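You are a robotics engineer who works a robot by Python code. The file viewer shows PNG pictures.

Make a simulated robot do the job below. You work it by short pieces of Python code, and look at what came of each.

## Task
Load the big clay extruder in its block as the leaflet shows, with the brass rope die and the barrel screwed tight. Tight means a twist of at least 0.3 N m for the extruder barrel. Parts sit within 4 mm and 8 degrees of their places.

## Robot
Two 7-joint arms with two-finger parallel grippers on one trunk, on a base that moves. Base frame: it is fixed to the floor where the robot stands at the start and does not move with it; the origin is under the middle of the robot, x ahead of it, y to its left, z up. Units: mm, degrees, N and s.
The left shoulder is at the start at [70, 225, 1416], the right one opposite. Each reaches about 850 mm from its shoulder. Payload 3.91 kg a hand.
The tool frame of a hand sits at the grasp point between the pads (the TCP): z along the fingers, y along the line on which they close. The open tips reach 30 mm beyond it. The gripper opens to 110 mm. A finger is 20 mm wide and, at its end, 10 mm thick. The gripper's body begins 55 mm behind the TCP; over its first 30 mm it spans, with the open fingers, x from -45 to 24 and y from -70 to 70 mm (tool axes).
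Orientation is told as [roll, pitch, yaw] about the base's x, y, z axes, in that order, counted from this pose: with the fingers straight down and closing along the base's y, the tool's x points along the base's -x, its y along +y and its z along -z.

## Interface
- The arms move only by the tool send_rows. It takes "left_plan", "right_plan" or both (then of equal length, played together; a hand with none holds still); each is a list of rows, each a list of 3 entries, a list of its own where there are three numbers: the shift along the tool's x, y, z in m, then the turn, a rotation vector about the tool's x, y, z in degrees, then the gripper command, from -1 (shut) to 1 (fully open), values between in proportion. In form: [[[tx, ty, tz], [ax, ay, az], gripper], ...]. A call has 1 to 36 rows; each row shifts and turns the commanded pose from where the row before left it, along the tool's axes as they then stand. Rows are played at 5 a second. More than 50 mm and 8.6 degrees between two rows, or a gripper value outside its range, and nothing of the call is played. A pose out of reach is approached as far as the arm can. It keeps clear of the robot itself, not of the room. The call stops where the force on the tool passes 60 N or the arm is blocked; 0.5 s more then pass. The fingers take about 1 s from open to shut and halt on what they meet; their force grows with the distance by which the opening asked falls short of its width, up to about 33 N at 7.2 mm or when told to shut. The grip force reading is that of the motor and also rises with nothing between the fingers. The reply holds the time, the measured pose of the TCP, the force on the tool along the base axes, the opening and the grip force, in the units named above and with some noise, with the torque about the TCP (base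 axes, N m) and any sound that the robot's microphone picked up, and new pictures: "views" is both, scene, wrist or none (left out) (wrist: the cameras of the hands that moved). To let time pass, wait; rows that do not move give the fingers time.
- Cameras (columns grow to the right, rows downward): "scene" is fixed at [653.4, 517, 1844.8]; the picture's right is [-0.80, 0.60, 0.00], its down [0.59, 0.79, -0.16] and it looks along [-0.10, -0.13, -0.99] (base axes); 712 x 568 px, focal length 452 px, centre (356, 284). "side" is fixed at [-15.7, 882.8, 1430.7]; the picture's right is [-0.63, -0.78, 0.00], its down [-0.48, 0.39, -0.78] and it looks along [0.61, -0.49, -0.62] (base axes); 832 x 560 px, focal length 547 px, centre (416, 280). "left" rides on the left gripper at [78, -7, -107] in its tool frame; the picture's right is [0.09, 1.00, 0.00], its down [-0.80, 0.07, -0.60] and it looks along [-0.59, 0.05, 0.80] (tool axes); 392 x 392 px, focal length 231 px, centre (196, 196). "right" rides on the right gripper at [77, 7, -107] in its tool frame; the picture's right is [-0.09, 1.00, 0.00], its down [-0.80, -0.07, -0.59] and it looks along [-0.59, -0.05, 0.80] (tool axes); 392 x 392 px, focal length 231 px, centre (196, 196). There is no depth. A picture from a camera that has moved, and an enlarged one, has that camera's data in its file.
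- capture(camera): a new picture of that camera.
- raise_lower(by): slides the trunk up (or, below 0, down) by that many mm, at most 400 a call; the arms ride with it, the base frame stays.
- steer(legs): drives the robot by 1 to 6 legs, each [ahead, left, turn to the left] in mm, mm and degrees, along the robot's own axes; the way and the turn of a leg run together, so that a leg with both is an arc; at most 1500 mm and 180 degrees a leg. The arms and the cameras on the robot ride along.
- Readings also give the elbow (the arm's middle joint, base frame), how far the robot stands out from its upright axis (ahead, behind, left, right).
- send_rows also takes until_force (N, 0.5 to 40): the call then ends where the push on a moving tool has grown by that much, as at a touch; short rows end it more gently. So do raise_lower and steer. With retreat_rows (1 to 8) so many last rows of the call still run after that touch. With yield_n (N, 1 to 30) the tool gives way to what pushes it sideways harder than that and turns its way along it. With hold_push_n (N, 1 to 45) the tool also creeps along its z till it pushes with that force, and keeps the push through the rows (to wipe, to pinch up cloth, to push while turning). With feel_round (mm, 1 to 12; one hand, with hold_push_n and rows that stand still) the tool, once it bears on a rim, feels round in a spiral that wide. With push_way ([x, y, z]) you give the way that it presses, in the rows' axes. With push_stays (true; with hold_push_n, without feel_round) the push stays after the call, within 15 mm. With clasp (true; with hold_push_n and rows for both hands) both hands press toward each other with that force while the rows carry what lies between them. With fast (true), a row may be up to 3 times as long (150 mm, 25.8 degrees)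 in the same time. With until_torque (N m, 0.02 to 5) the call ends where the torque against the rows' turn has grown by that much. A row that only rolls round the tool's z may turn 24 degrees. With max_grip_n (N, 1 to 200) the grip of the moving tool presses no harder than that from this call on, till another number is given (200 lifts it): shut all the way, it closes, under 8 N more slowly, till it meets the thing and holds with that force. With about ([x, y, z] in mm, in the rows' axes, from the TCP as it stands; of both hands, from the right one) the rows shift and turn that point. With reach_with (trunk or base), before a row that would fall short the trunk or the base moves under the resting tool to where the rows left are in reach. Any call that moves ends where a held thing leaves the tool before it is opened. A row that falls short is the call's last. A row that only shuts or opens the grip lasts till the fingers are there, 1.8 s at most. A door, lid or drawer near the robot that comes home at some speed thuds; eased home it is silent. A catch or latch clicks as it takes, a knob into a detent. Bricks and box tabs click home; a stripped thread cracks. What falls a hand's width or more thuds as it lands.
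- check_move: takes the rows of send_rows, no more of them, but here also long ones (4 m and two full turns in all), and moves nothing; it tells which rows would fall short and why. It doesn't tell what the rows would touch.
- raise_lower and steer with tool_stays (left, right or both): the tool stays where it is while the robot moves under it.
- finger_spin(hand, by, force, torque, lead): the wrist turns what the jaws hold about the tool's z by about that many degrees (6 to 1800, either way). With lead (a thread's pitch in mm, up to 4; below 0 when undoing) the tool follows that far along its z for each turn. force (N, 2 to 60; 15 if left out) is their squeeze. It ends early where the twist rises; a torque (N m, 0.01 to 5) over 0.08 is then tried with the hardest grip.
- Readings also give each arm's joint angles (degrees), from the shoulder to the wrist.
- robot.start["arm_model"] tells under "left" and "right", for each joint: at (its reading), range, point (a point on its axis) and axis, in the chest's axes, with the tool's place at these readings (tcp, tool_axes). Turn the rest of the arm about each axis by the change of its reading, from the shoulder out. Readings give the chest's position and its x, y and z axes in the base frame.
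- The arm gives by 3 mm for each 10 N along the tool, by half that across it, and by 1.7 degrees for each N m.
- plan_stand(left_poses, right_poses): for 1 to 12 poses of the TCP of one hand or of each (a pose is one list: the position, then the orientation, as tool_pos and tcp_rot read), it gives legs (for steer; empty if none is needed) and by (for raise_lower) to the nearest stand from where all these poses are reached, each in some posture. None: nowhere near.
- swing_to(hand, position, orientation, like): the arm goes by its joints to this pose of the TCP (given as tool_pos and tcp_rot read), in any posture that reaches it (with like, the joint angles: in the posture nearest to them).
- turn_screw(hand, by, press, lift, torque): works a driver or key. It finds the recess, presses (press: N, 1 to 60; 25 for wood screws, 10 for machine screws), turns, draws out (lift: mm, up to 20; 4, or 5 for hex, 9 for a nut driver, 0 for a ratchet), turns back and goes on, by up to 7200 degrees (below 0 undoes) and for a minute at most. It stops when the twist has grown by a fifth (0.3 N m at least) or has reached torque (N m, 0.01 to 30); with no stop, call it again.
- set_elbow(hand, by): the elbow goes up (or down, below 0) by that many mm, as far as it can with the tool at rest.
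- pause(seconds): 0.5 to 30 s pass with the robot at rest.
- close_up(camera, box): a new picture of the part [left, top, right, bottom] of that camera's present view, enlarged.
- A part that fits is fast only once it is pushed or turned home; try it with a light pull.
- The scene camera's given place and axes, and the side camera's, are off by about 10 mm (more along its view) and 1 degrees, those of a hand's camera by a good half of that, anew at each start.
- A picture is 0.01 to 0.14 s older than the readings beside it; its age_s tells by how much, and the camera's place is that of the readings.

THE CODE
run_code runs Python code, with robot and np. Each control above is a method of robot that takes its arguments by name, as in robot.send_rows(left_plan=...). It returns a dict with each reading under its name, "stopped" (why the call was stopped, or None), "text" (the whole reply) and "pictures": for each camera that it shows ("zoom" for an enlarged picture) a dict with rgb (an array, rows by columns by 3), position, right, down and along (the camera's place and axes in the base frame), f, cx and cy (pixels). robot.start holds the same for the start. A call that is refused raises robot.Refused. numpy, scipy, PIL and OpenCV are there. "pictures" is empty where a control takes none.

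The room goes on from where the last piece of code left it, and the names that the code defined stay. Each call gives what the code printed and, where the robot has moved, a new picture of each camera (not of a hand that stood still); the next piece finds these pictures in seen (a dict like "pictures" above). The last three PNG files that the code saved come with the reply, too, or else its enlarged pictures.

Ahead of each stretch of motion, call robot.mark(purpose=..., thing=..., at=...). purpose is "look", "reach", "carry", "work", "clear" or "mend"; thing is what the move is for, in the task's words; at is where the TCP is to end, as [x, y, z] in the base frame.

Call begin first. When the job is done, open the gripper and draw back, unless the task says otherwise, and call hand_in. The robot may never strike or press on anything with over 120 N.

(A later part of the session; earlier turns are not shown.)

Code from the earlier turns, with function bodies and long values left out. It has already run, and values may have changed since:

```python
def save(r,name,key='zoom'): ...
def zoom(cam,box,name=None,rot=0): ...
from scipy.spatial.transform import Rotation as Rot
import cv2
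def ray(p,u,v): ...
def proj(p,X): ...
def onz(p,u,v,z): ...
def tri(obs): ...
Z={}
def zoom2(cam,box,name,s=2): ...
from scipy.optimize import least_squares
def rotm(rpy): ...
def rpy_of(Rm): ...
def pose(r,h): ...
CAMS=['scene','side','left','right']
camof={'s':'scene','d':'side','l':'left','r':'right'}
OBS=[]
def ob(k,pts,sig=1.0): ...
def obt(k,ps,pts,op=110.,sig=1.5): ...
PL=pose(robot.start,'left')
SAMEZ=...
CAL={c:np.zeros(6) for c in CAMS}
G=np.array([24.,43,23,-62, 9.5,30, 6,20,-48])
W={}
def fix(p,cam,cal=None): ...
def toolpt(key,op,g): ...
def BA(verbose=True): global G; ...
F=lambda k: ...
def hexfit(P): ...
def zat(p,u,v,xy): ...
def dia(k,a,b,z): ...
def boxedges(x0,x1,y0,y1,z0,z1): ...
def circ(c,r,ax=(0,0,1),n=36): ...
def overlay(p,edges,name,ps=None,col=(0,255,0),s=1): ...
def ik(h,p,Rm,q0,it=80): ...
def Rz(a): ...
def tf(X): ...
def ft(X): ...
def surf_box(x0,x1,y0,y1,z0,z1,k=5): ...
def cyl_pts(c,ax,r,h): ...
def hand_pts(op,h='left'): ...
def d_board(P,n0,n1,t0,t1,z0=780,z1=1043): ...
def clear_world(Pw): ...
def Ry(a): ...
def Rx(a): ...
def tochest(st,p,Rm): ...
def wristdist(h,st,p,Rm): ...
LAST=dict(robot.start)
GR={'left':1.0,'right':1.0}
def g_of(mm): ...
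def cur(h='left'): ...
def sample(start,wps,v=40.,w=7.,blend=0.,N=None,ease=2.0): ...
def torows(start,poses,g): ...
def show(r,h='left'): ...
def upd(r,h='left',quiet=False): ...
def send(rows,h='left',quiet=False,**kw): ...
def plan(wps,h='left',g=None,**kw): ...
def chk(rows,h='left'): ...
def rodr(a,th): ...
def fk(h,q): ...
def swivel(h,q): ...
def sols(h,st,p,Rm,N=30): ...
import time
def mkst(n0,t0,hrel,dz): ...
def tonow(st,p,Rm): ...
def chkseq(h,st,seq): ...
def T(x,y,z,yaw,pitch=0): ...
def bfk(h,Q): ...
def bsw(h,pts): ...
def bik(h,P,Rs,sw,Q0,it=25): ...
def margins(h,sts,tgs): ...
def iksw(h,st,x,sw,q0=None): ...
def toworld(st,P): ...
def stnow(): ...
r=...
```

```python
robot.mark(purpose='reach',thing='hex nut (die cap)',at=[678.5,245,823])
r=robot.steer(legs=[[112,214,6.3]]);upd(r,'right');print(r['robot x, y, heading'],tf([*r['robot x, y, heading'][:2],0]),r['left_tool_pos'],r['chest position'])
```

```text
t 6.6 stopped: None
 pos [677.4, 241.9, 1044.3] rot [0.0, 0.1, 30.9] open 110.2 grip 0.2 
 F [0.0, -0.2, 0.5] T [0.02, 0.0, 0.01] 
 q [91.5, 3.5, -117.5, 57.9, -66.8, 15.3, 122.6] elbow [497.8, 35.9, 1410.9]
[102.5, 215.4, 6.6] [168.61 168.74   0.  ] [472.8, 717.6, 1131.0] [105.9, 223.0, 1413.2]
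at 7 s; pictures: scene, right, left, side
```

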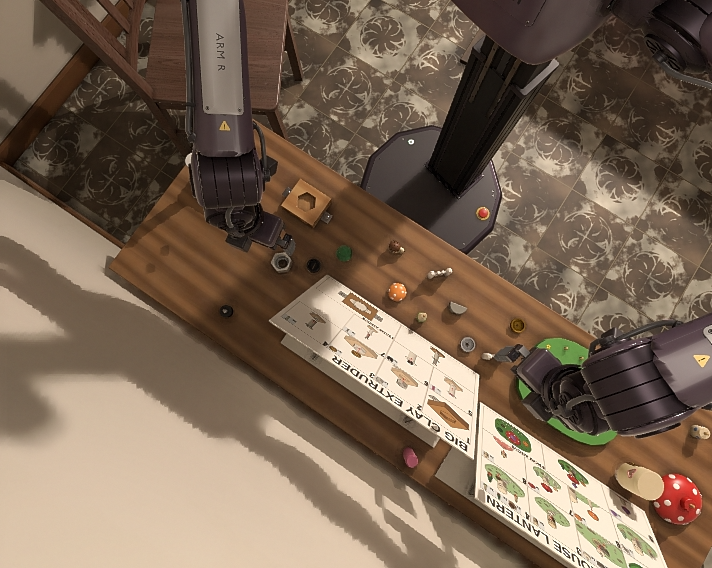

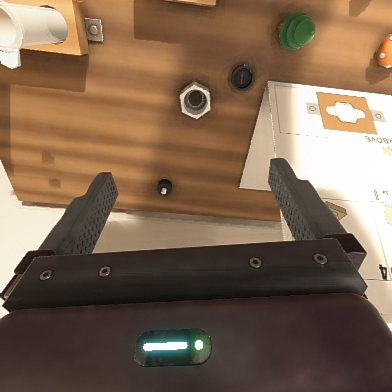

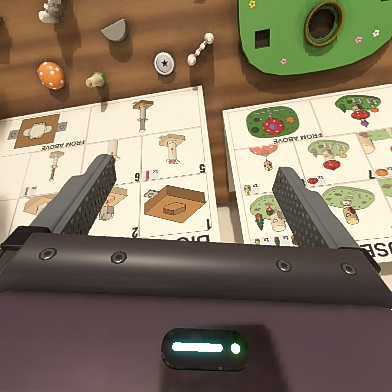

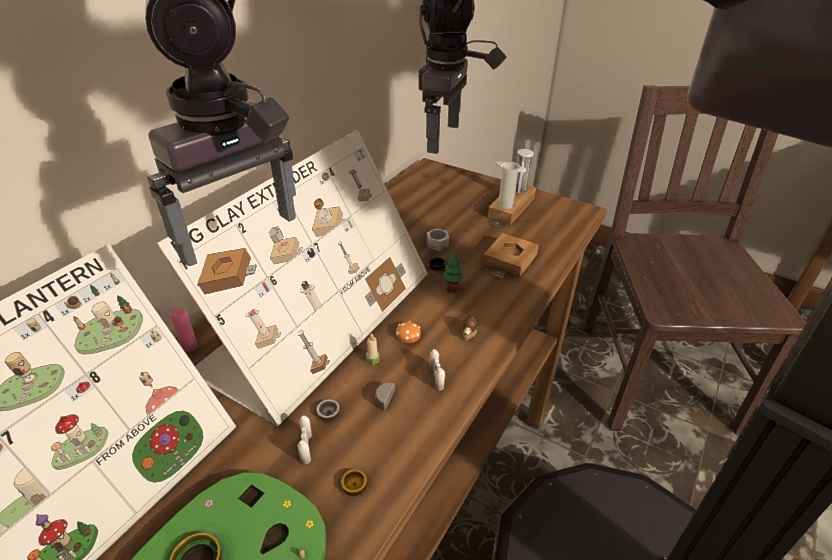

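```python
Z['r3_nut']=zoom2('right',[165,55,265,135],'a.png')
Z['r3_pis']=zoom2('right',[132,155,198,221],'b.png')
p=Z['r3_nut'];print(p['position'],seen['right']['position'],LAST['right_tool_pos'], cur('right')[1].T@(p['position']-cur('right')[0]),cur('left')[1].T@(seen['left']['position']-cur('left')[0]))
for k in('N0','N1','N2','N3','N4','N5','blk'): print(k,proj(F('r3_nut'),W[k]))
```

```text
[ 606.8  207.9 1152. ] [ 606.8  207.9 1152. ] [677.4, 241.9, 1044.3] [  78.23    7.08 -107.56] [  78.76   -6.14 -107.2 ]
N0 [115.14 403.26]
N1 [221.37 319.92]
N2 [342.51 382.5 ]
N3 [352.3  512.54]
N4 [248.63 587.2 ]
N5 [132.08 533.68]
blk [602.96 267.85]
at 7 s; pictures: a.png, b.png
```

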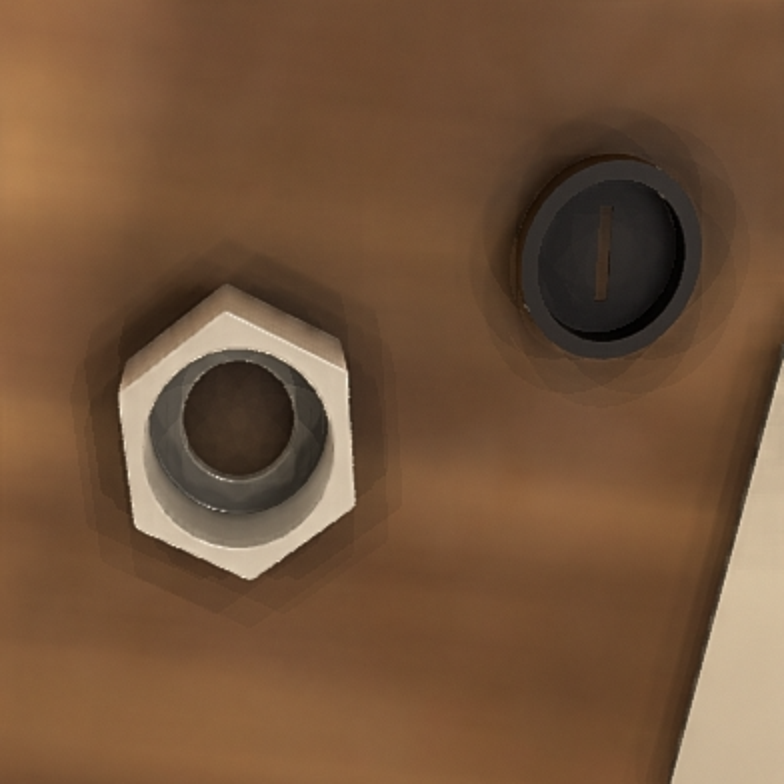

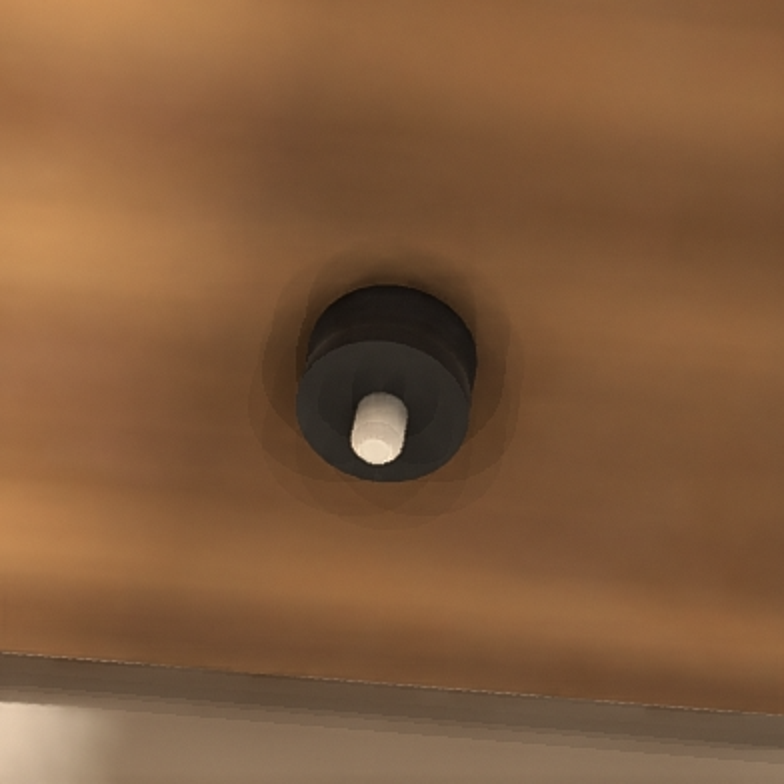

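```python
def camR(p):
    Rc=np.array([p['right'],p['down'],p['along']],float).T;U,_,Vt=np.linalg.svd(Rc);return U@Vt
M0={}
for h,pp in(('left',[78,-7,-107.3]),('right',[77.4,7,-107.3])):
    s_=1 if h=='left' else -1
    al=np.array([-0.5925,s_*0.0518,0.8039]);al/=np.linalg.norm(al);ri=np.array([s_*0.0872,0.9962,0]);ri-=al*(ri@al);ri/=np.linalg.norm(ri)
    M0[h]=(np.array(pp),np.array([ri,np.cross(al,ri),al]).T)
def toolof(p,h):
    Rt=camR(p)@M0[h][1].T;return np.array(p['position'])-Rt@M0[h][0],Rt
for k in('r_block','r2_block','r3_nut','l_block'):
    a,b=toolof(Z[k],camof[k[0]]);print(k,a,rpy_of(b))
VN={}
def vid(p,h): return (h,)+tuple(np.round(p['position'],1))
def truetool(p,h,dv=None):
    a,b=toolof(p,h);dv=VN.get(vid(p,h),np.zeros(6)) if dv is None else dv
    return a+dv[:3],Rot.from_rotvec(np.radians(dv[3:])).as_matrix()@b
def camintool(h,cal=None):
    c=CAL[h] if cal is None else cal
    return M0[h][0]+M0[h][1]@c[:3],M0[h][1]@Rot.from_rotvec(np.radians(c[3:])).as_matrix()
def mk(p,pos,Rn): return dict(position=pos,right=Rn[:,0],down=Rn[:,1],along=Rn[:,2],f=p['f'],cx=p['cx'],cy=p['cy'],rgb=p.get('rgb'))
def fix(p,cam,cal=None,dv=None):
    c=CAL[cam] if cal is None else cal
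    if cam in('left','right'):
        a,b=truetool(p,cam,dv);cp,cr=camintool(cam,c);return mk(p,a+b@cp,b@cr)
    Rc=camR(p);return mk(p,np.array(p['position'])+Rc@c[:3],Rc@Rot.from_rotvec(np.radians(c[3:])).as_matrix())
def intool(p,h): return mk(p,*camintool(h))
# tool points now refer to a hand view
for i,o in enumerate(OBS):
    if not isinstance(o[2],str) and isinstance(o[2][1][0],np.ndarray):
        v=(Z['l_block'],'left') if o[2][1] is PL else (Z['r_block'],'right')
        OBS[i]=(o[0],o[1],('T',v,o[2][2],o[2][3]))+o[3:]
def BA(verbose=True):
    global G
    names=sorted({o[2] for o in OBS if isinstance(o[2],str)})
    views=sorted({vid(o[1],o[0]) for o in OBS if o[0] in('left','right')}|{vid(*o[2][1]) for o in OBS if not isinstance(o[2],str)})
    for n in names:
        if n not in W:
            os_=[(fix(o[1],o[0]),o[3],o[4]) for o in OBS if o[2]==n]
            W[n]=tri(os_)[0] if len(os_)>1 else onz(*os_[0],810)
    x0=np.concatenate([CAL[c] for c in CAMS]+[G]+[W[n] for n in names]+[VN.get(v,np.zeros(6)) for v in views])
    ng=len(G);idx={n:24+ng+3*i for i,n in enumerate(names)};vi={v:24+ng+3*len(names)+6*i for i,v in enumerate(views)}
    grp={}
    for j,o in enumerate(OBS): grp.setdefault(id(o[1]),[]).append(j)
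    UV=np.array([o[3:5] for o in OBS],float);SG=np.array([o[5] for o in OBS],float)
    def res(x):
        cal={c:x[6*i:6*i+6] for i,c in enumerate(CAMS)};g=x[24:24+ng];tc={};E=np.zeros((len(OBS),2))
        for js in grp.values():
            cam,p=OBS[js[0]][:2];dv=None
            if cam in('left','right'): k=vi[vid(p,cam)];dv=x[k:k+6]
            pc=fix(p,cam,cal[cam],dv);X=[]
            for j in js:
                n=OBS[j][2]
                if isinstance(n,str): X.append(x[idx[n]:idx[n]+3])
                else:
                    if id(n[1][0]) not in tc: k=vi[vid(*n[1])];tc[id(n[1][0])]=truetool(*n[1],x[k:k+6])
                    a,b=tc[id(n[1][0])];X.append(a+b@toolpt(n[2],n[3],g))
            E[js]=(proj(pc,np.array(X))-UV[js])/SG[js,None]
        out=list(E.ravel())
        for c in CAMS:
            k=1 if c in('scene','side') else .6
            out+=list(cal[c]/(k*np.array([10,10,15,1,1,1])))
        for v in views: out+=list(x[vi[v]:vi[v]+6]/np.array([.7,.7,.7,.12,.12,.12]))
        out+=[(g[4]-9.5)/1,(g[5]-30)/.7]
        for gp in SAMEZ:
            zs=np.array([x[idx[n]+2] for n in gp]);out+=list((zs-zs.mean())/.2)
        return np.array(out)
    s=least_squares(res,x0,loss='soft_l1',f_scale=2,x_scale='jac',max_nfev=25)
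    x=s.x
    for i,c in enumerate(CAMS): CAL[c]=x[6*i:6*i+6]
    G=x[24:24+ng]
    for n in names: W[n]=x[idx[n]:idx[n]+3]
    for v in views: VN[v]=x[vi[v]:vi[v]+6]
    r=res(x)[:2*len(OBS)].reshape(-1,2)
    if verbose:
        print('rms',np.sqrt((r**2).mean()))
        for i,c in enumerate(CAMS): print(c,CAL[c])
        print('G',G)
        for v in views: print('  view',v[0],np.array(v[1:]),VN[v])
        for o,e in zip(OBS,r):
            if np.linalg.norm(e)>2.5: print('  bad',o[0],o[2] if isinstance(o[2],str) else o[2][2],e*o[5])
ob('r3_nut',dict(N0=(119,393),N1=(226,311),N2=(347,372),N3=(356,502),N4=(252,580),N5=(135,526),blk=(611,259)),2)
ob('r3_pis',dict(pis=(383,411),pin=(376,451)),3);ob('s_pis',dict(pis=(340,276),pin=(326,272)),2)
t0_=time.time();BA();print(time.time()-t0_)
for k in('bar','plu','clay','brt','N2b','pis','pin'): print(k,W[k])
print('nut',hexfit([W['N%d'%i] for i in range(6)]));print('hole',hexfit([W['H%d'%i] for i in range(6)]))
```

```text
r_block [ 443.33   28.48 1003.55] [0.03 0.04 0.02]
r2_block [ 575.59  -40.24 1044.95] [-0.03  0.19 24.61]
r3_nut [ 676.74  241.23 1044.53] [-0.16  0.14 30.88]
l_block [ 423.41  457.11 1131.45] [0.01 0.04 0.14]
rms 0.4916705449454821
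scene [-1.78  1.65 12.35 -0.99 -0.44 -0.24]
side [ 8.27  4.2  -5.5   0.19  0.52 -0.34]
left [ 0.91 -0.63 -0.85  0.93 -0.45  0.5 ]
right [ 3.59 -5.85 -7.4   0.03 -0.03  0.26]
G [ 22.9   45.63  25.03 -62.42   9.56  29.96   5.41  16.62 -47.6 ]
  view left [ 345.5  449.9 1238.8] [ 0.1  -2.16  0.28 -0.1   0.08 -0.06]
  view right [ 366.    35.4 1110.9] [-0.21  0.32 -0.83 -0.09  0.05 -0.01]
  view right [ 502.6  -65.9 1152.5] [-0.06  0.58  0.63  0.07  0.04  0.01]
  view right [ 606.8  207.9 1152. ] [ 0.2   0.35 -0.1   0.05 -0.01 -0.01]
12.884854793548584
bar [672.24  49.6  902.94]
plu [698.58 -25.68 902.48]
clay [703.15 762.78 856.51]
brt [327.65 689.28 788.6 ]
N2b [657.22 256.61 779.66]
pis [847.15 261.04 796.48]
pin [847.19 261.04 807.43]
nut (array([677.78, 245.32, 805.  ]), np.float64(23.790249886663872), np.float64(-28.883006516420625))
hole (array([547.24, 163.98, 804.98]), np.float64(25.080284424650383), np.float64(-10.576482391262516))
at 7 s; pictures: none, as the robot has not moved
```

```python
robot.mark(purpose='reach',thing='hex nut (die cap)',at=[678,245,824])
r=robot.raise_lower(by=-150);upd(r,'right');print(r['left_tool_pos'],r['chest position'])
```

```text
t 9.0 stopped: None
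 pos [677.3, 240.7, 895.7] rot [0.1, 0.0, 30.9] open 110.2 grip 0.2 
 F [0.1, 0.6, -0.1] T [0.01, 0.03, 0.01] 
 q [91.3, 3.2, -117.9, 57.6, -66.5, 15.5, 122.7] elbow [491.3, 33.8, 1261.3]
[471.2, 715.4, 983.1] [105.2, 220.0, 1265.3]
at 9 s; pictures: scene, right, left, side
```

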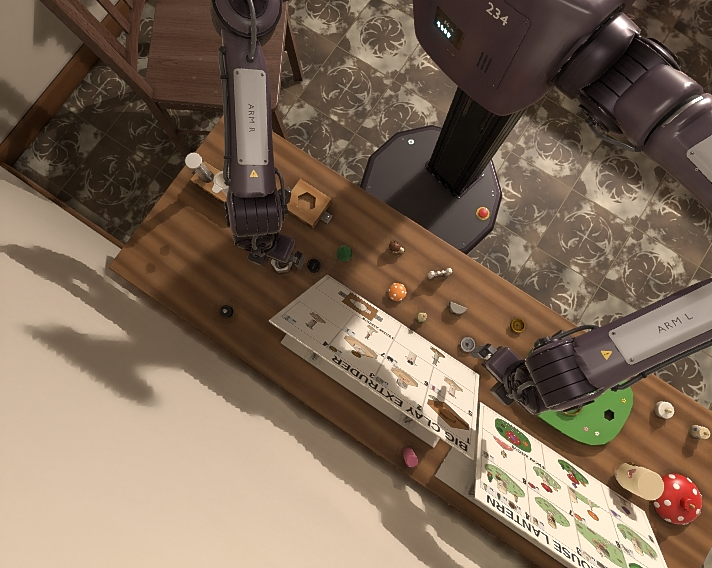

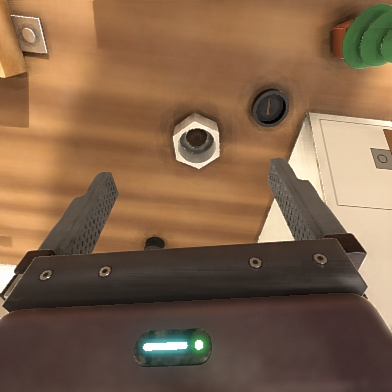

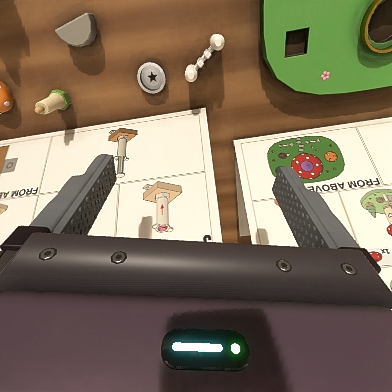

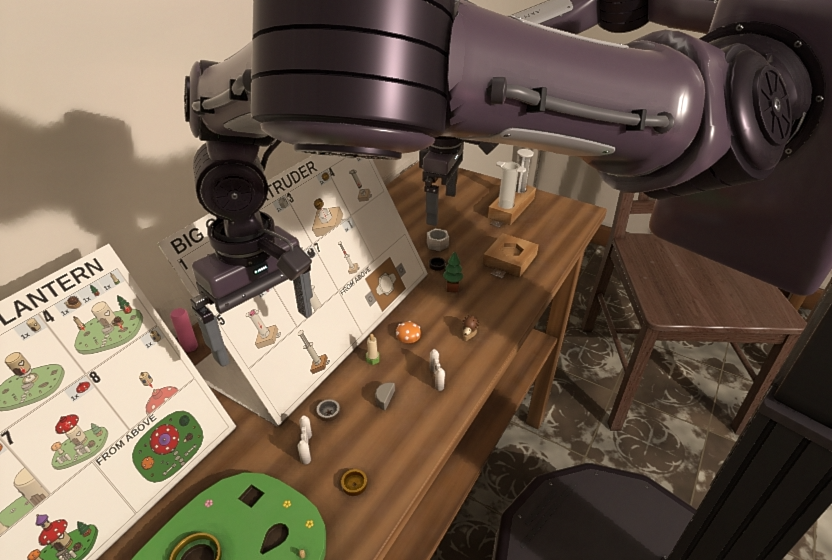

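```python
Z['r4_nut']=zoom2('right',[162,106,232,176],'a.png')
for k in('N0','N1','N2','N3','N4','N5'): print(k,proj(F('r4_nut'),W[k]))
```

```text
N0 [122.02 348.35]
N1 [361.32 178.55]
N2 [633.54 306.26]
N3 [647.61 565.08]
N4 [418.09 710.47]
N5 [163.07 607.62]
at 9 s; pictures: a.png
```

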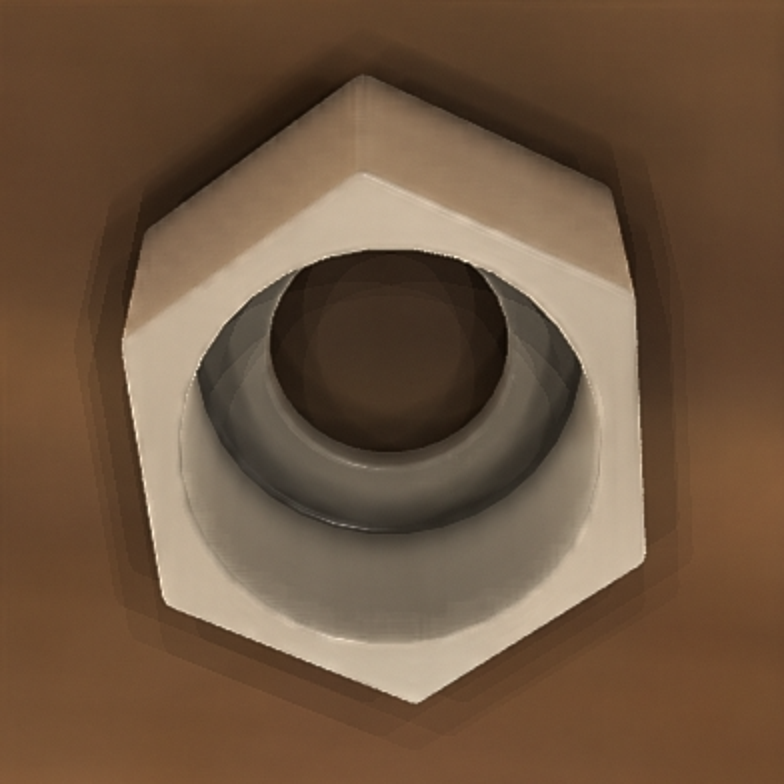

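```python
EST={}
def cur(h='left'): return EST[h] if h in EST else pose(LAST,h)
def locate(k,pts,sig=2,add=True):
    p=Z[k];h=camof[k[0]];X=np.array([W[n] for n in pts]);UV=np.array(list(pts.values()),float)
    s=least_squares(lambda dv:np.r_[((proj(fix(p,h,dv=dv),X)-UV)/sig).ravel(),dv/np.array([.7,.7,.7,.1,.1,.1])],np.zeros(6))
    VN[vid(p,h)]=s.x;EST[h]=truetool(p,h)
    if add: ob(k,pts,sig)
    print('dv',s.x,'rms',np.sqrt((s.fun[:-6]**2).mean())*sig,'tool',EST[h][0],rpy_of(EST[h][1]))
def applyrows(st,rows):
    p,Rm=st
    for t_,a_,g_ in rows: p=p+Rm@np.array(t_)*1000;Rm=Rm@Rot.from_rotvec(np.radians(a_)).as_matrix()
    return p,Rm
def after(r,h,rows,quiet=False,trust=True):
    pred=applyrows(cur(h),rows);GR[h]=rows[-1][2];m=pose(r,h)
    dp=m[0]-pred[0];da=np.degrees(Rot.from_matrix(m[1]@pred[1].T).as_rotvec())
    if r['stopped'] or not trust or np.linalg.norm(dp)>3.5 or np.linalg.norm(da)>1: EST[h]=m
    else: EST[h]=(pred[0]+.35*dp,Rot.from_rotvec(np.radians(.5*da)).as_matrix()@pred[1])
    if not quiet: show(r,h);print(' meas-pred',dp,da)
def send(rows,h='left',quiet=False,trust=True,**kw):
    r=robot.send_rows(**{h+'_plan':rows},**kw);after(r,h,rows,quiet,trust);LAST.update(r);return r
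def send2(rl,rr,**kw):
    r=robot.send_rows(left_plan=rl,right_plan=rr,**kw);after(r,'left',rl);after(r,'right',rr);LAST.update(r);return r
def still(g,k=1): return [[[0,0,0],[0,0,0],float(g)] for _ in range(k)]
locate('r4_nut',dict(N0=(123,343),N1=(362,173),N2=(634,297),N3=(646,560),N4=(416,704),N5=(165,603)))
nc,nr,na=hexfit([W['N%d'%i] for i in range(6)]);print(nc,na)
Rg=rotm([0,0,na+60]);pg=nc+[0,0,19.5]
rows,ps=plan([(pg+[0,0,35],Rg),(pg,Rg)],'right',g=g_of(58),v=16,blend=10)
chk(rows,'right')
robot.mark(purpose='reach',thing='hex nut (die cap)',at=pg.tolist())
r=send(rows,'right')
```

```text
dv [ 0.3   0.11  0.45  0.02  0.   -0.01] rms 1.4218194578588734 tool [676.3  239.33 895.41] [-0.01  0.03 30.86]
[677.78 245.32 805.  ] -28.883006516420625
7 rows: every row is in reach
t 10.6 stopped: None
 pos [680.0, 246.6, 823.2] rot [-0.1, 0.3, 30.9] open 58.7 grip 0.0 
 F [-0.3, 0.5, -0.2] T [0.02, 0.0, 0.01] 
 q [81.9, -3.4, -121.6, 43.7, -61.8, 15.8, 118.7] elbow [486.5, 69.4, 1212.8]
  > right joints allow a turn about the tool's z of: [180.0, -310.0]
 meas-pred [ 2.22  1.28 -1.3 ] [-0.24  0.21 -0.22]
at 11 s; pictures: scene, right, side
```

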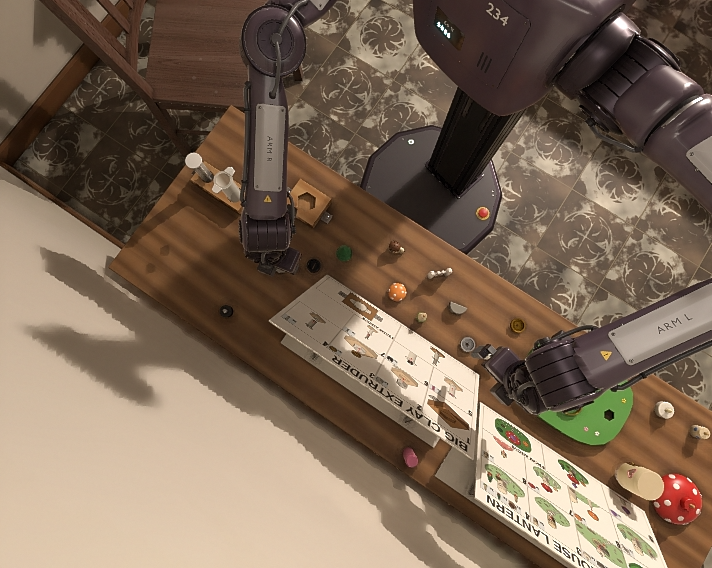

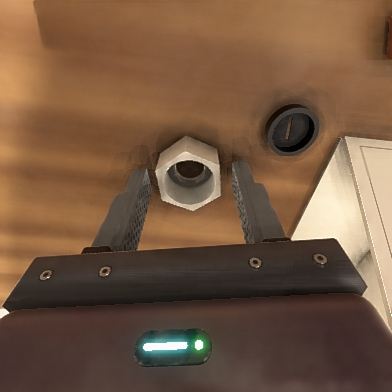

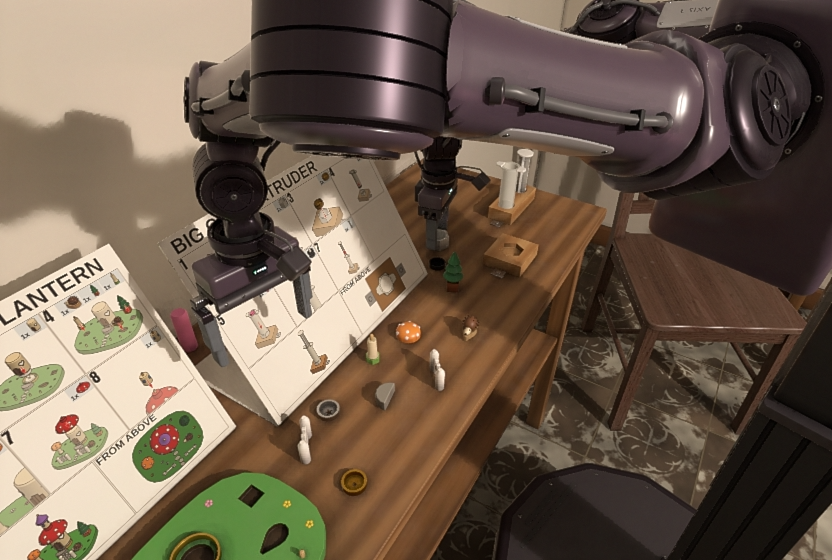

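```python
Z['r5_nut']=zoom2('right',[135,120,245,230],'a.png')
for k in('N0','N1','N2','N3','N4','N5'): print(k,proj(F('r5_nut'),W[k]))
print(toolof(Z['r5_nut'],'right')[0])
for sx in(1,-1):
  for sy in(-1,1): print(sx,sy,proj(intool(Z['r5_nut'],'right'),toolpt(('p',sx,sy),58.5,G)))
```

```text
N0 [135.14 370.6 ]
N1 [346.08 229.43]
N2 [595.26 335.95]
N3 [607.94 543.98]
N4 [408.44 656.51]
N5 [182.79 577.17]
[678.62 247.31 823.18]
1 -1 [ 87.15 349.39]
1 1 [691.46 299.83]
-1 -1 [126.9  509.25]
-1 1 [691.23 465.93]
at 11 s; pictures: a.png
```

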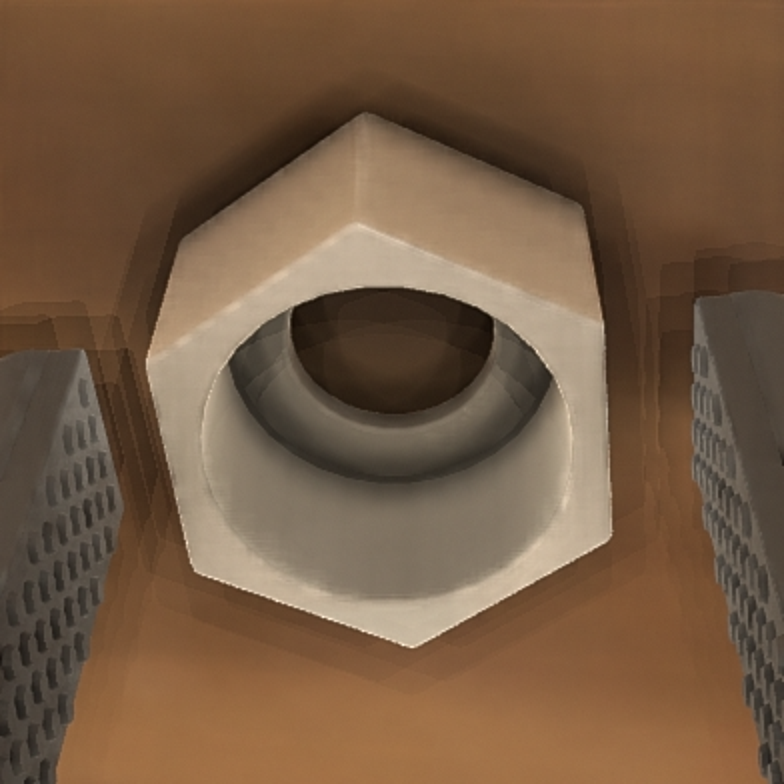

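```python
locate('r5_nut',dict(N0=(147,361),N1=(357,223),N2=(603,325),N3=(611,540),N4=(413,648),N5=(195,572)))
p_,R_m=cur('right');nt=R_m.T@(nc-p_);print('nut in tool',nt)
robot.mark(purpose='reach',thing='hex nut (die cap)',at=p_.tolist())
r=send(still(-1),'right',max_grip_n=20)
```

```text
dv [ 0.44 -0.62  1.09 -0.02  0.02  0.04] rms 2.550781138173996 tool [679.07 246.69 824.27] [-0.09  0.34 30.86]
nut in tool [ 1.69 -0.48 19.28]
t 12.2 stopped: None
 pos [680.1, 246.5, 823.5] rot [0.0, 0.1, 31.0] open 41.3 grip 19.1 
 F [0.7, 0.3, 0.0] T [0.05, 0.0, -0.02] 
 q [82.0, -3.1, -121.4, 44.2, -61.6, 15.5, 118.7] elbow [481.8, 64.2, 1214.1]
  > right joints allow a turn about the tool's z of: [180.0, -310.0]
 meas-pred [ 1.03 -0.19 -0.77] [ 0.2  -0.16  0.14]
at 12 s; pictures: scene, right, side
```

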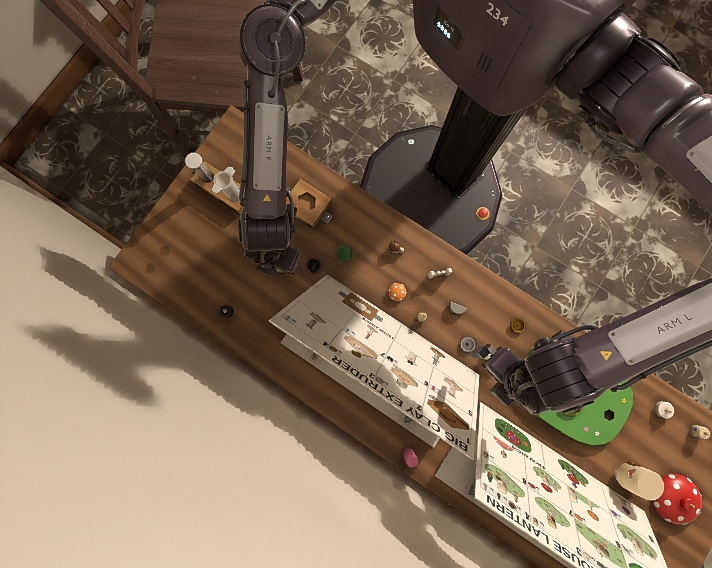

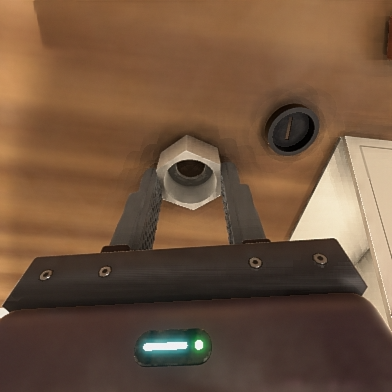

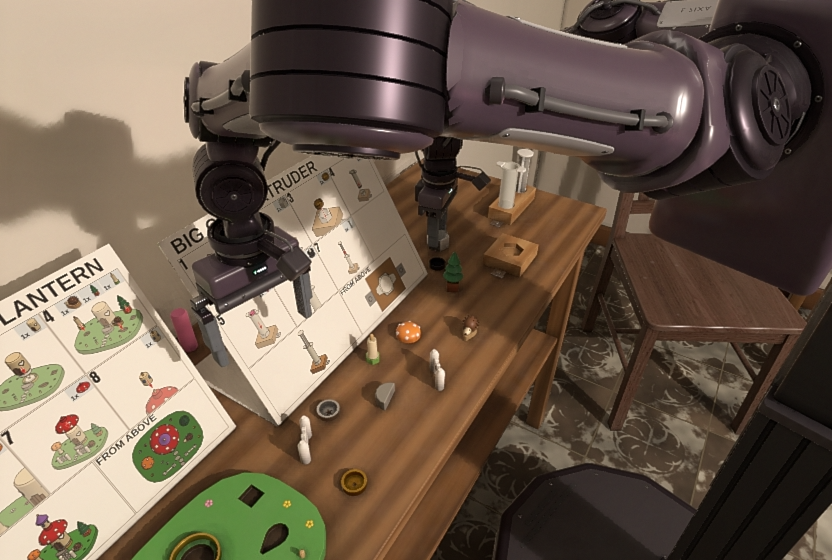

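```python
hc,hr_,ha=hexfit([W['H%d'%i] for i in range(6)]);print(hc,ha)
Rb=rotm([0,0,ha+60]);NT=np.array([1.7,0,19.3])
pb=hc+[0,0,25.4+10]-Rb@NT
p_,R_m=cur('right')
rows,ps=plan([(p_+[0,0,52],R_m),(pb+[0,0,12],Rb),(pb,Rb)],'right',g=-1,v=26,blend=18)
chk(rows,'right')
robot.mark(purpose='carry',thing='hex nut (die cap)',at=(pb-[0,0,21]).tolist())
r=send(rows,'right')
Z['r6']=zoom2('right',[115,70,255,210],'a.png')
Z['d6']=zoom('side',[465,205,560,285],'b.png')
```

```text
[547.24 163.98 804.98] -10.576482391262516
11 rows: every row is in reach
t 15.6 stopped: None
 pos [548.0, 165.2, 859.7] rot [-0.4, 0.1, 49.5] open 41.3 grip 18.6 
 F [-0.4, 0.6, 0.4] T [0.01, -0.03, -0.02] 
 q [92.3, 24.8, -120.0, 98.8, -61.0, -2.6, 119.6] elbow [485.3, -77.6, 1264.7]
  > right joints allow a turn about the tool's z of: [60.0, -300.0]
 meas-pred [-0.35 -0.08  0.02] [-0.34 -0.24  0.08]
at 16 s; pictures: scene, right, side, a.png, b.png
```

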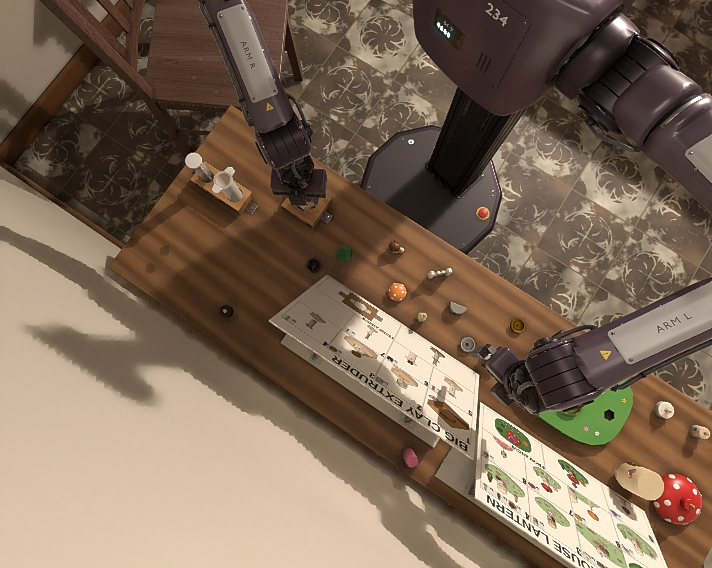

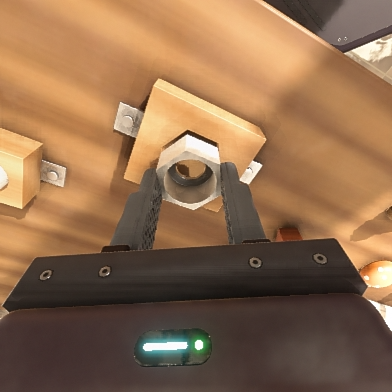

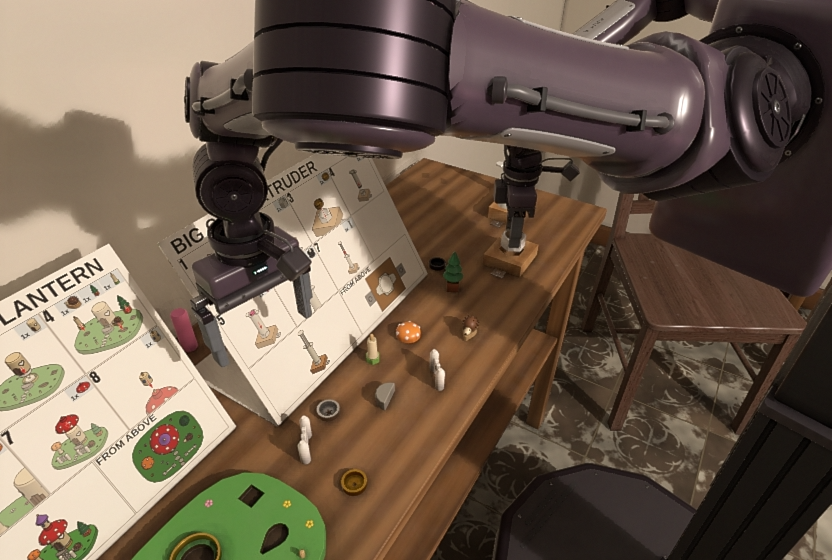

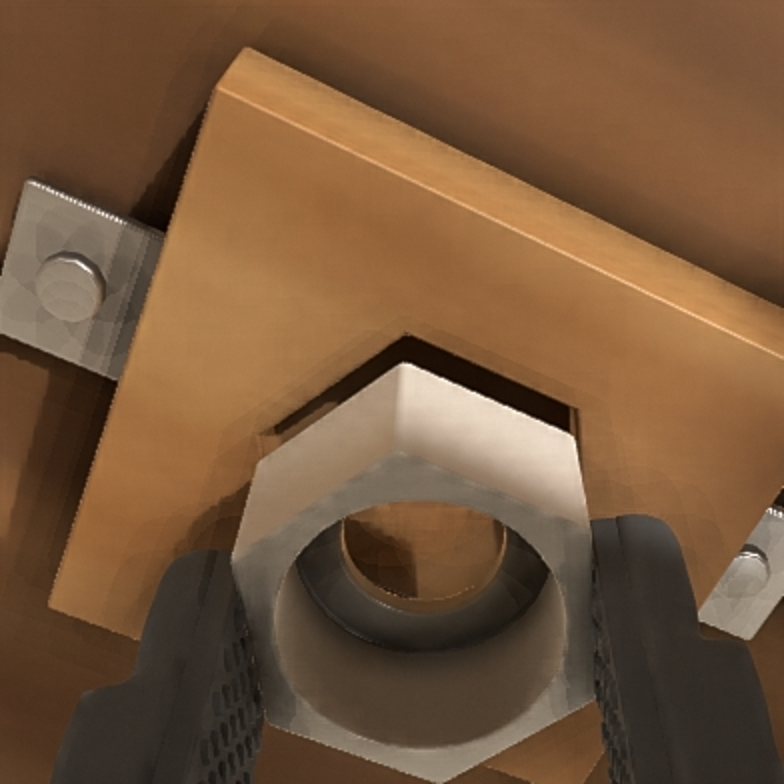

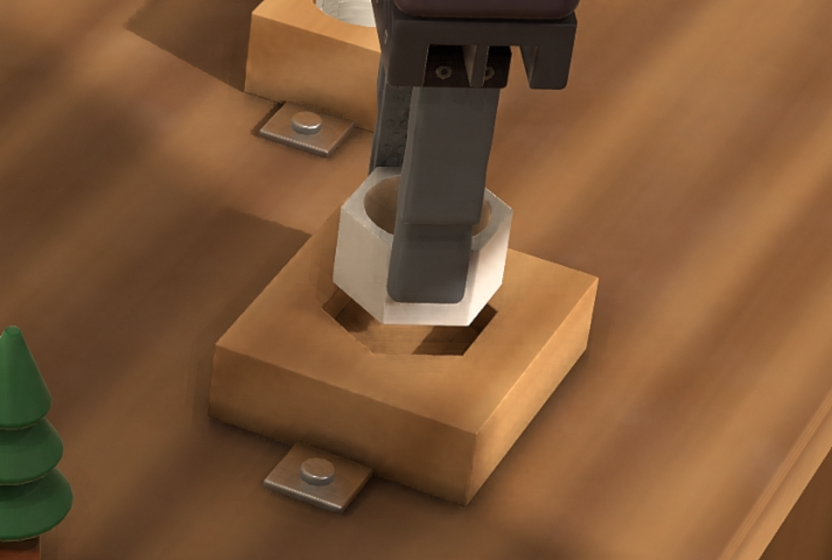

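```python
locate('r6',dict(A=(217,87),D=(48,605),H0=(407,334),H1=(579,408),H5=(257,434),bm=(72,289)))
def hexpts(c,r,a,ks): return np.array([np.array(c)+r*np.array([np.cos(np.radians(a+60*k)),np.sin(np.radians(a+60*k)),0]) for k in ks])
print([ (k,round(np.degrees(np.arctan2(*(W[k]-hc)[1::-1])))) for k in('H0','H1','H2','H3','H4','H5')])
def f(x):
    return np.r_[(proj(F('r6'),hexpts(x[:3],23.8,x[3],[4,3,5]))-[(403,362),(573,434),(259,462)]).ravel()/2,
      (proj(F('r6'),hexpts(x[:3]+[0,0,25.4],23.8,x[3],[4,0,1]))-[(400,453),(267,722),(440,783)]).ravel()/3,
      (proj(F('d6'),hexpts(x[:3],23.8,x[3],[2,3,1,4]))-[(384,324),(469,326),(334,281),(504,278)]).ravel()/2]
s=least_squares(f,[*hc[:2],815,ha]);print(s.x,s.fun,'hole',hc,ha)
print(proj(F('d6'),np.array([W[k] for k in('H2','H1','H0','H3')])))
```

```text
dv [ 0.36 -0.    1.42 -0.03 -0.03  0.03] rms 1.7757155958071877 tool [547.65 164.67 859.86] [-0.31  0.08 49.52]
[('H0', -131), ('H1', 169), ('H2', 110), ('H3', 49), ('H4', -10), ('H5', -70)]
[546.35 162.94 814.91 -10.24] [ 0.52 -0.56  0.38  0.47 -0.39  0.2  -1.32 -1.15  0.31  0.75  0.15  0.65  0.11 -0.64  0.29 -0.72  0.13 -0.55 -0.79  2.75] hole [547.24 163.98 804.98] -10.576482391262516
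[[373.28 353.86]
 [461.89 355.94]
 [497.46 312.52]
 [322.02 308.05]]
at 16 s; pictures: none, as the robot has not moved
```

```python
p_,R_m=cur('right');NT=R_m.T@(np.array([546.35,162.94,814.9])-p_);print(NT)
Rb=rotm([0,0,49.3]);pa=hc+[0,0,4]-Rb@NT
rows,ps=plan([(pa,Rb),(pa-[0,0,17.5],Rb)],'right',g=-1,v=4,ease=0)
robot.mark(purpose='carry',thing='hex nut (die cap)',at=(pa-[0,0,15]).tolist())
r=send(rows,'right',until_force=5)
```

```text
[ 2.1   0.12 44.96]
t 17.0 stopped: stopped in row 4 (right hand): the force on the tool changed by as much as was asked; the commanded pose now lies on the row's line, as far along as the tool got
 pos [549.8, 166.3, 850.9] rot [0.3, -0.4, 49.5] open 41.3 grip 18.8 
 F [-0.9, -1.0, -0.1] T [-0.02, 0.0, 0.0] 
 q [91.0, 24.7, -120.1, 97.4, -59.9, -2.8, 118.4] elbow [485.3, -76.1, 1259.3]
  > right joints allow a turn about the tool's z of: [60.0, -300.0]
  > stopped in row 4 (right hand): the force on the tool changed by as much as was asked; the commanded pose now lies on the row's line, as far along as the tool got
 meas-pred [ 1.1   0.8  14.46] [ 0.5  -0.03  0.2 ]
at 17 s; pictures: scene, right, side
```

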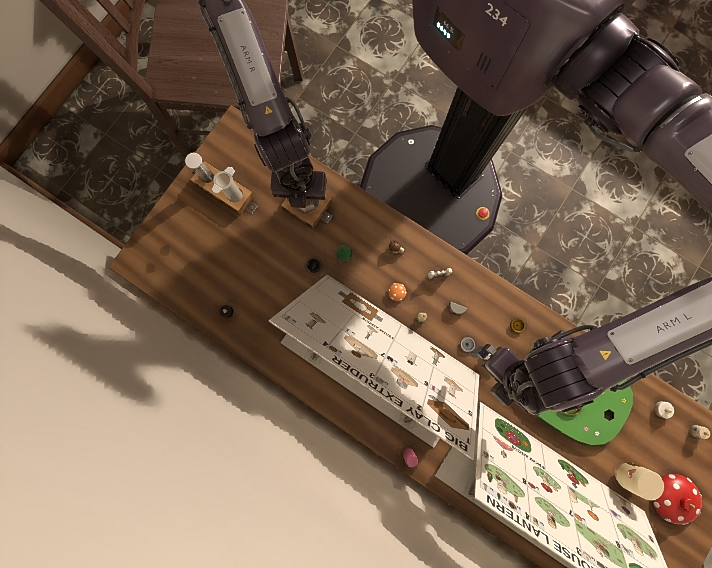

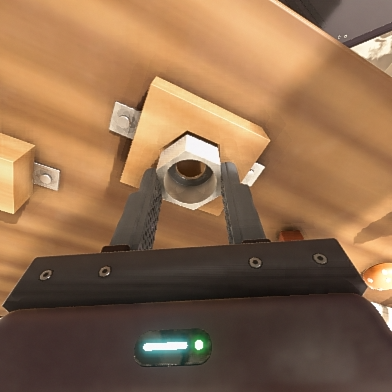

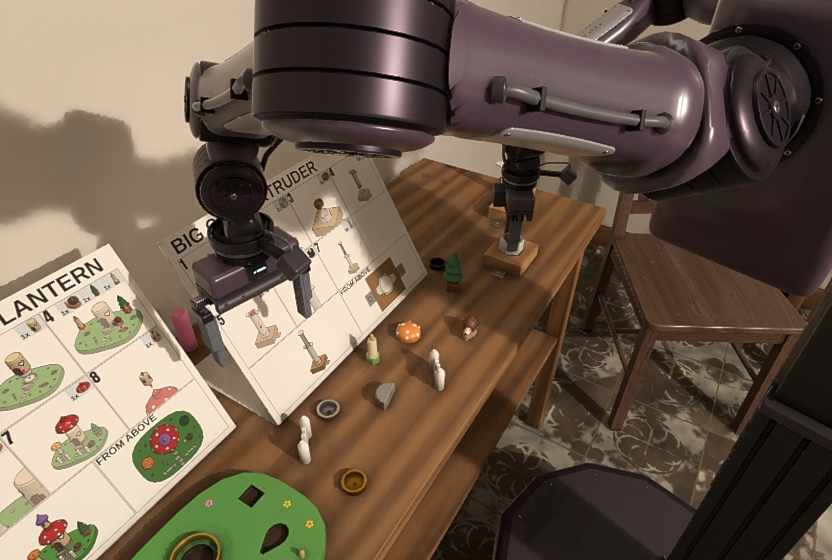

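```python
Z['r7']=zoom2('right',[115,70,255,210],'a.png')
Z['d7']=zoom('side',[465,205,560,285],'b.png')
```

```text
at 17 s; pictures: a.png, b.png
```

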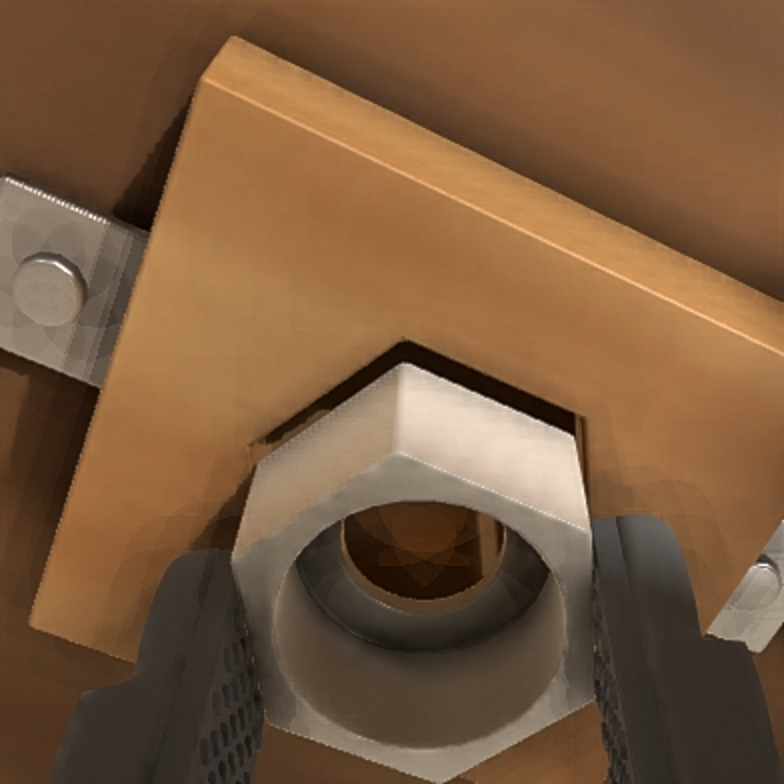

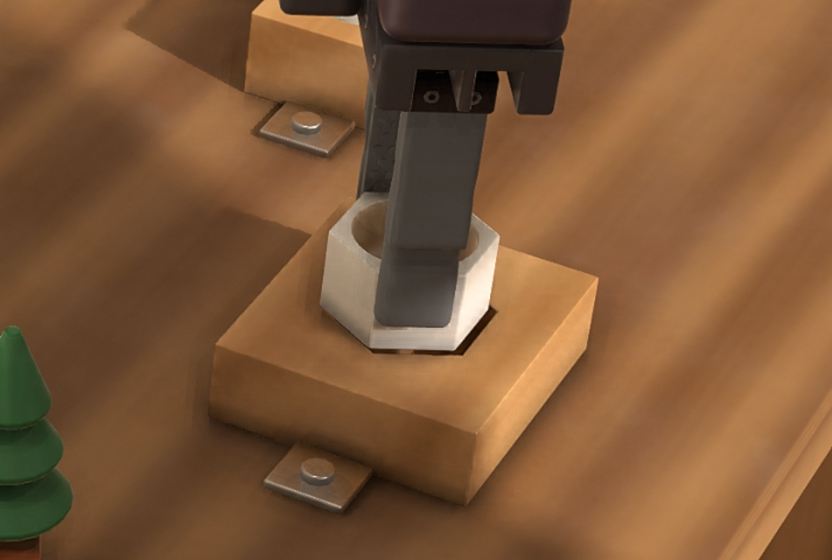

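```python
locate('r7',dict(A=(201,77),D=(30,625),H0=(405,339),H1=(587,417),H5=(248,445),bm=(50,291)))
def f(x):
    return np.r_[(proj(F('r7'),hexpts(x[:3],23.8,x[3],[4,3,5]))-[(403,362),(573,434),(259,462)]).ravel()/2,
      (proj(F('r7'),hexpts(x[:3]+[0,0,25.4],23.8,x[3],[4,0,1]))-[(400,453),(267,722),(440,783)]).ravel()/3,
      (proj(F('d7'),hexpts(x[:3],23.8,x[3],[2,3,1,4]))-[(370,348),(455,350),(321,305),(490,303)]).ravel()/2]
s=least_squares(f,[*hc[:2],806,ha]);print(s.x,s.fun,'hole',hc,ha)
```

```text
dv [ 1.05  0.14  0.55 -0.02 -0.03  0.02] rms 1.0899922180536175 tool [549.7  165.95 851.23] [ 0.17 -0.3  49.44]
[548.41 164.64 806.09 -10.58] [ 0.47 -0.48  0.05  0.47 -0.74  0.11 -0.65 -0.68  0.46  0.82  0.15  0.48  0.32 -0.47  0.29 -0.4   0.28 -0.51 -0.54  2.57] hole [547.24 163.98 804.98] -10.576482391262516
at 17 s; pictures: none, as the robot has not moved
```

```python
p_,R_m=cur('right');pa=p_+[-1.1,-0.6,0]
rows=torows(cur('right'),[(pa,R_m),(pa,R_m)]+[(pa-[0,0,z],R_m) for z in(2,4.5,7,9.5,12,14,16)],-1)
robot.mark(purpose='carry',thing='hex nut (die cap)',at=(pa-[0,0,12]).tolist())
r=send(rows,'right',until_force=5)
```

```text
t 18.4 stopped: stopped in row 4 (right hand): the force on the tool changed by as much as was asked; the commanded pose now lies on the row's line, as far along as the tool got
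 pos [549.7, 165.9, 850.9] rot [0.3, -0.4, 49.5] open 41.3 grip 18.7 
 F [0.0, 0.4, -0.5] T [0.0, 0.0, 0.0] 
 q [90.9, 24.8, -120.0, 97.5, -59.9, -2.9, 118.4] elbow [485.7, -77.0, 1256.6]
  > right joints allow a turn about the tool's z of: [60.0, -300.0]
  > stopped in row 4 (right hand): the force on the tool changed by as much as was asked; the commanded pose now lies on the row's line, as far along as the tool got
 meas-pred [ 1.1   0.55 15.67] [0.16 0.04 0.06]
at 18 s; pictures: scene, side
```

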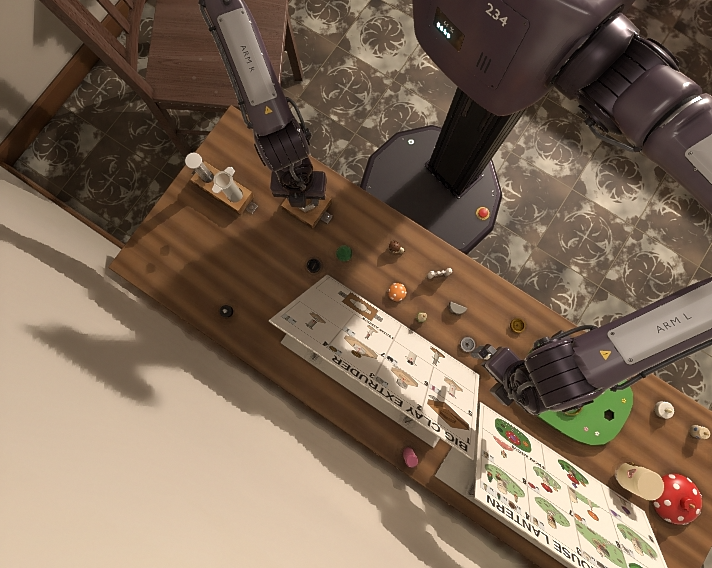

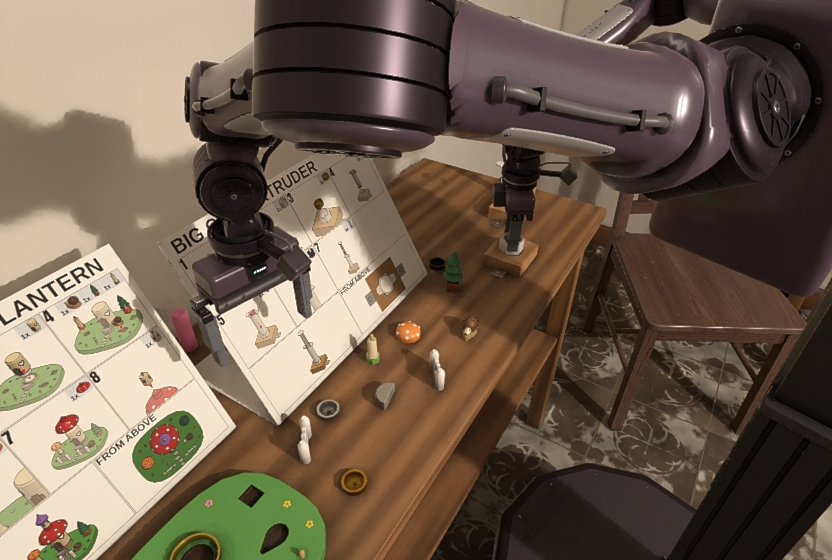

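```python
Z['r8']=zoom2('right',[115,70,255,210],'a.png')
Z['d8']=zoom('side',[465,205,560,285],'b.png')
def flow(a,b,box):
    A=cv2.cvtColor(a,cv2.COLOR_RGB2GRAY).astype(np.float32);B=cv2.cvtColor(b,cv2.COLOR_RGB2GRAY).astype(np.float32)
    x0,y0,x1,y1=box;m=cv2.matchTemplate(B,A[y0:y1,x0:x1],cv2.TM_CCOEFF_NORMED);_,mx,_,l=cv2.minMaxLoc(m);return l[0]-x0,l[1]-y0,round(mx,3)
print(flow(Z['r7']['rgb'],Z['r8']['rgb'],(150,20,330,160)),flow(Z['d7']['rgb'],Z['d8']['rgb'],(330,190,500,320)))
print(r['text'])
```

```text
(2, 3, 0.996) (1, 0, 0.998)
time: 18.4
left_tool_pos: [471.8, 716.3, 982.2]
left_tcp_rot: [-0.1, 0.1, 6.2]
left_force: [0.7, 0.1, 0.1]
left_torque: [-0.01, 0.01, -0.05]
left_opening: 110.1
left_grip_force: 0.2
left_joint angles: [-33.3, 113.5, 14.1, 101.5, -65.1, 14.9, 114.5]
left_elbow: [201.6, 728.2, 1359.1]
right_tool_pos: [549.7, 165.9, 850.9]
right_tcp_rot: [0.3, -0.4, 49.5]
right_force: [0.0, 0.4, -0.5]
right_torque: [0.0, 0.0, 0.0]
right_opening: 41.3
right_grip_force: 18.7
right_joint angles: [90.9, 24.8, -120.0, 97.5, -59.9, -2.9, 118.4]
right_elbow: [485.7, -77.0, 1256.6]
right joints allow a turn about the tool's z of: [60.0, -300.0]
trunk travel left (down, up): [-759.0, 181.0]
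robot x, y, heading: [102.4, 215.2, 6.6]
stands out: [497.0, 265.0, 573.0, 409.0]
chest position: [105.8, 220.0, 1263.7]
chest axes: [[0.9941, 0.1081, -0.0041], [-0.1081, 0.9941, -0.0015], [0.0039, 0.0019, 1.0]]
stopped in row 4 (right hand): the force on the tool changed by as much as was asked; the commanded pose now lies on the row's line, as far along as the tool got
at 18 s; pictures: a.png, b.png
```

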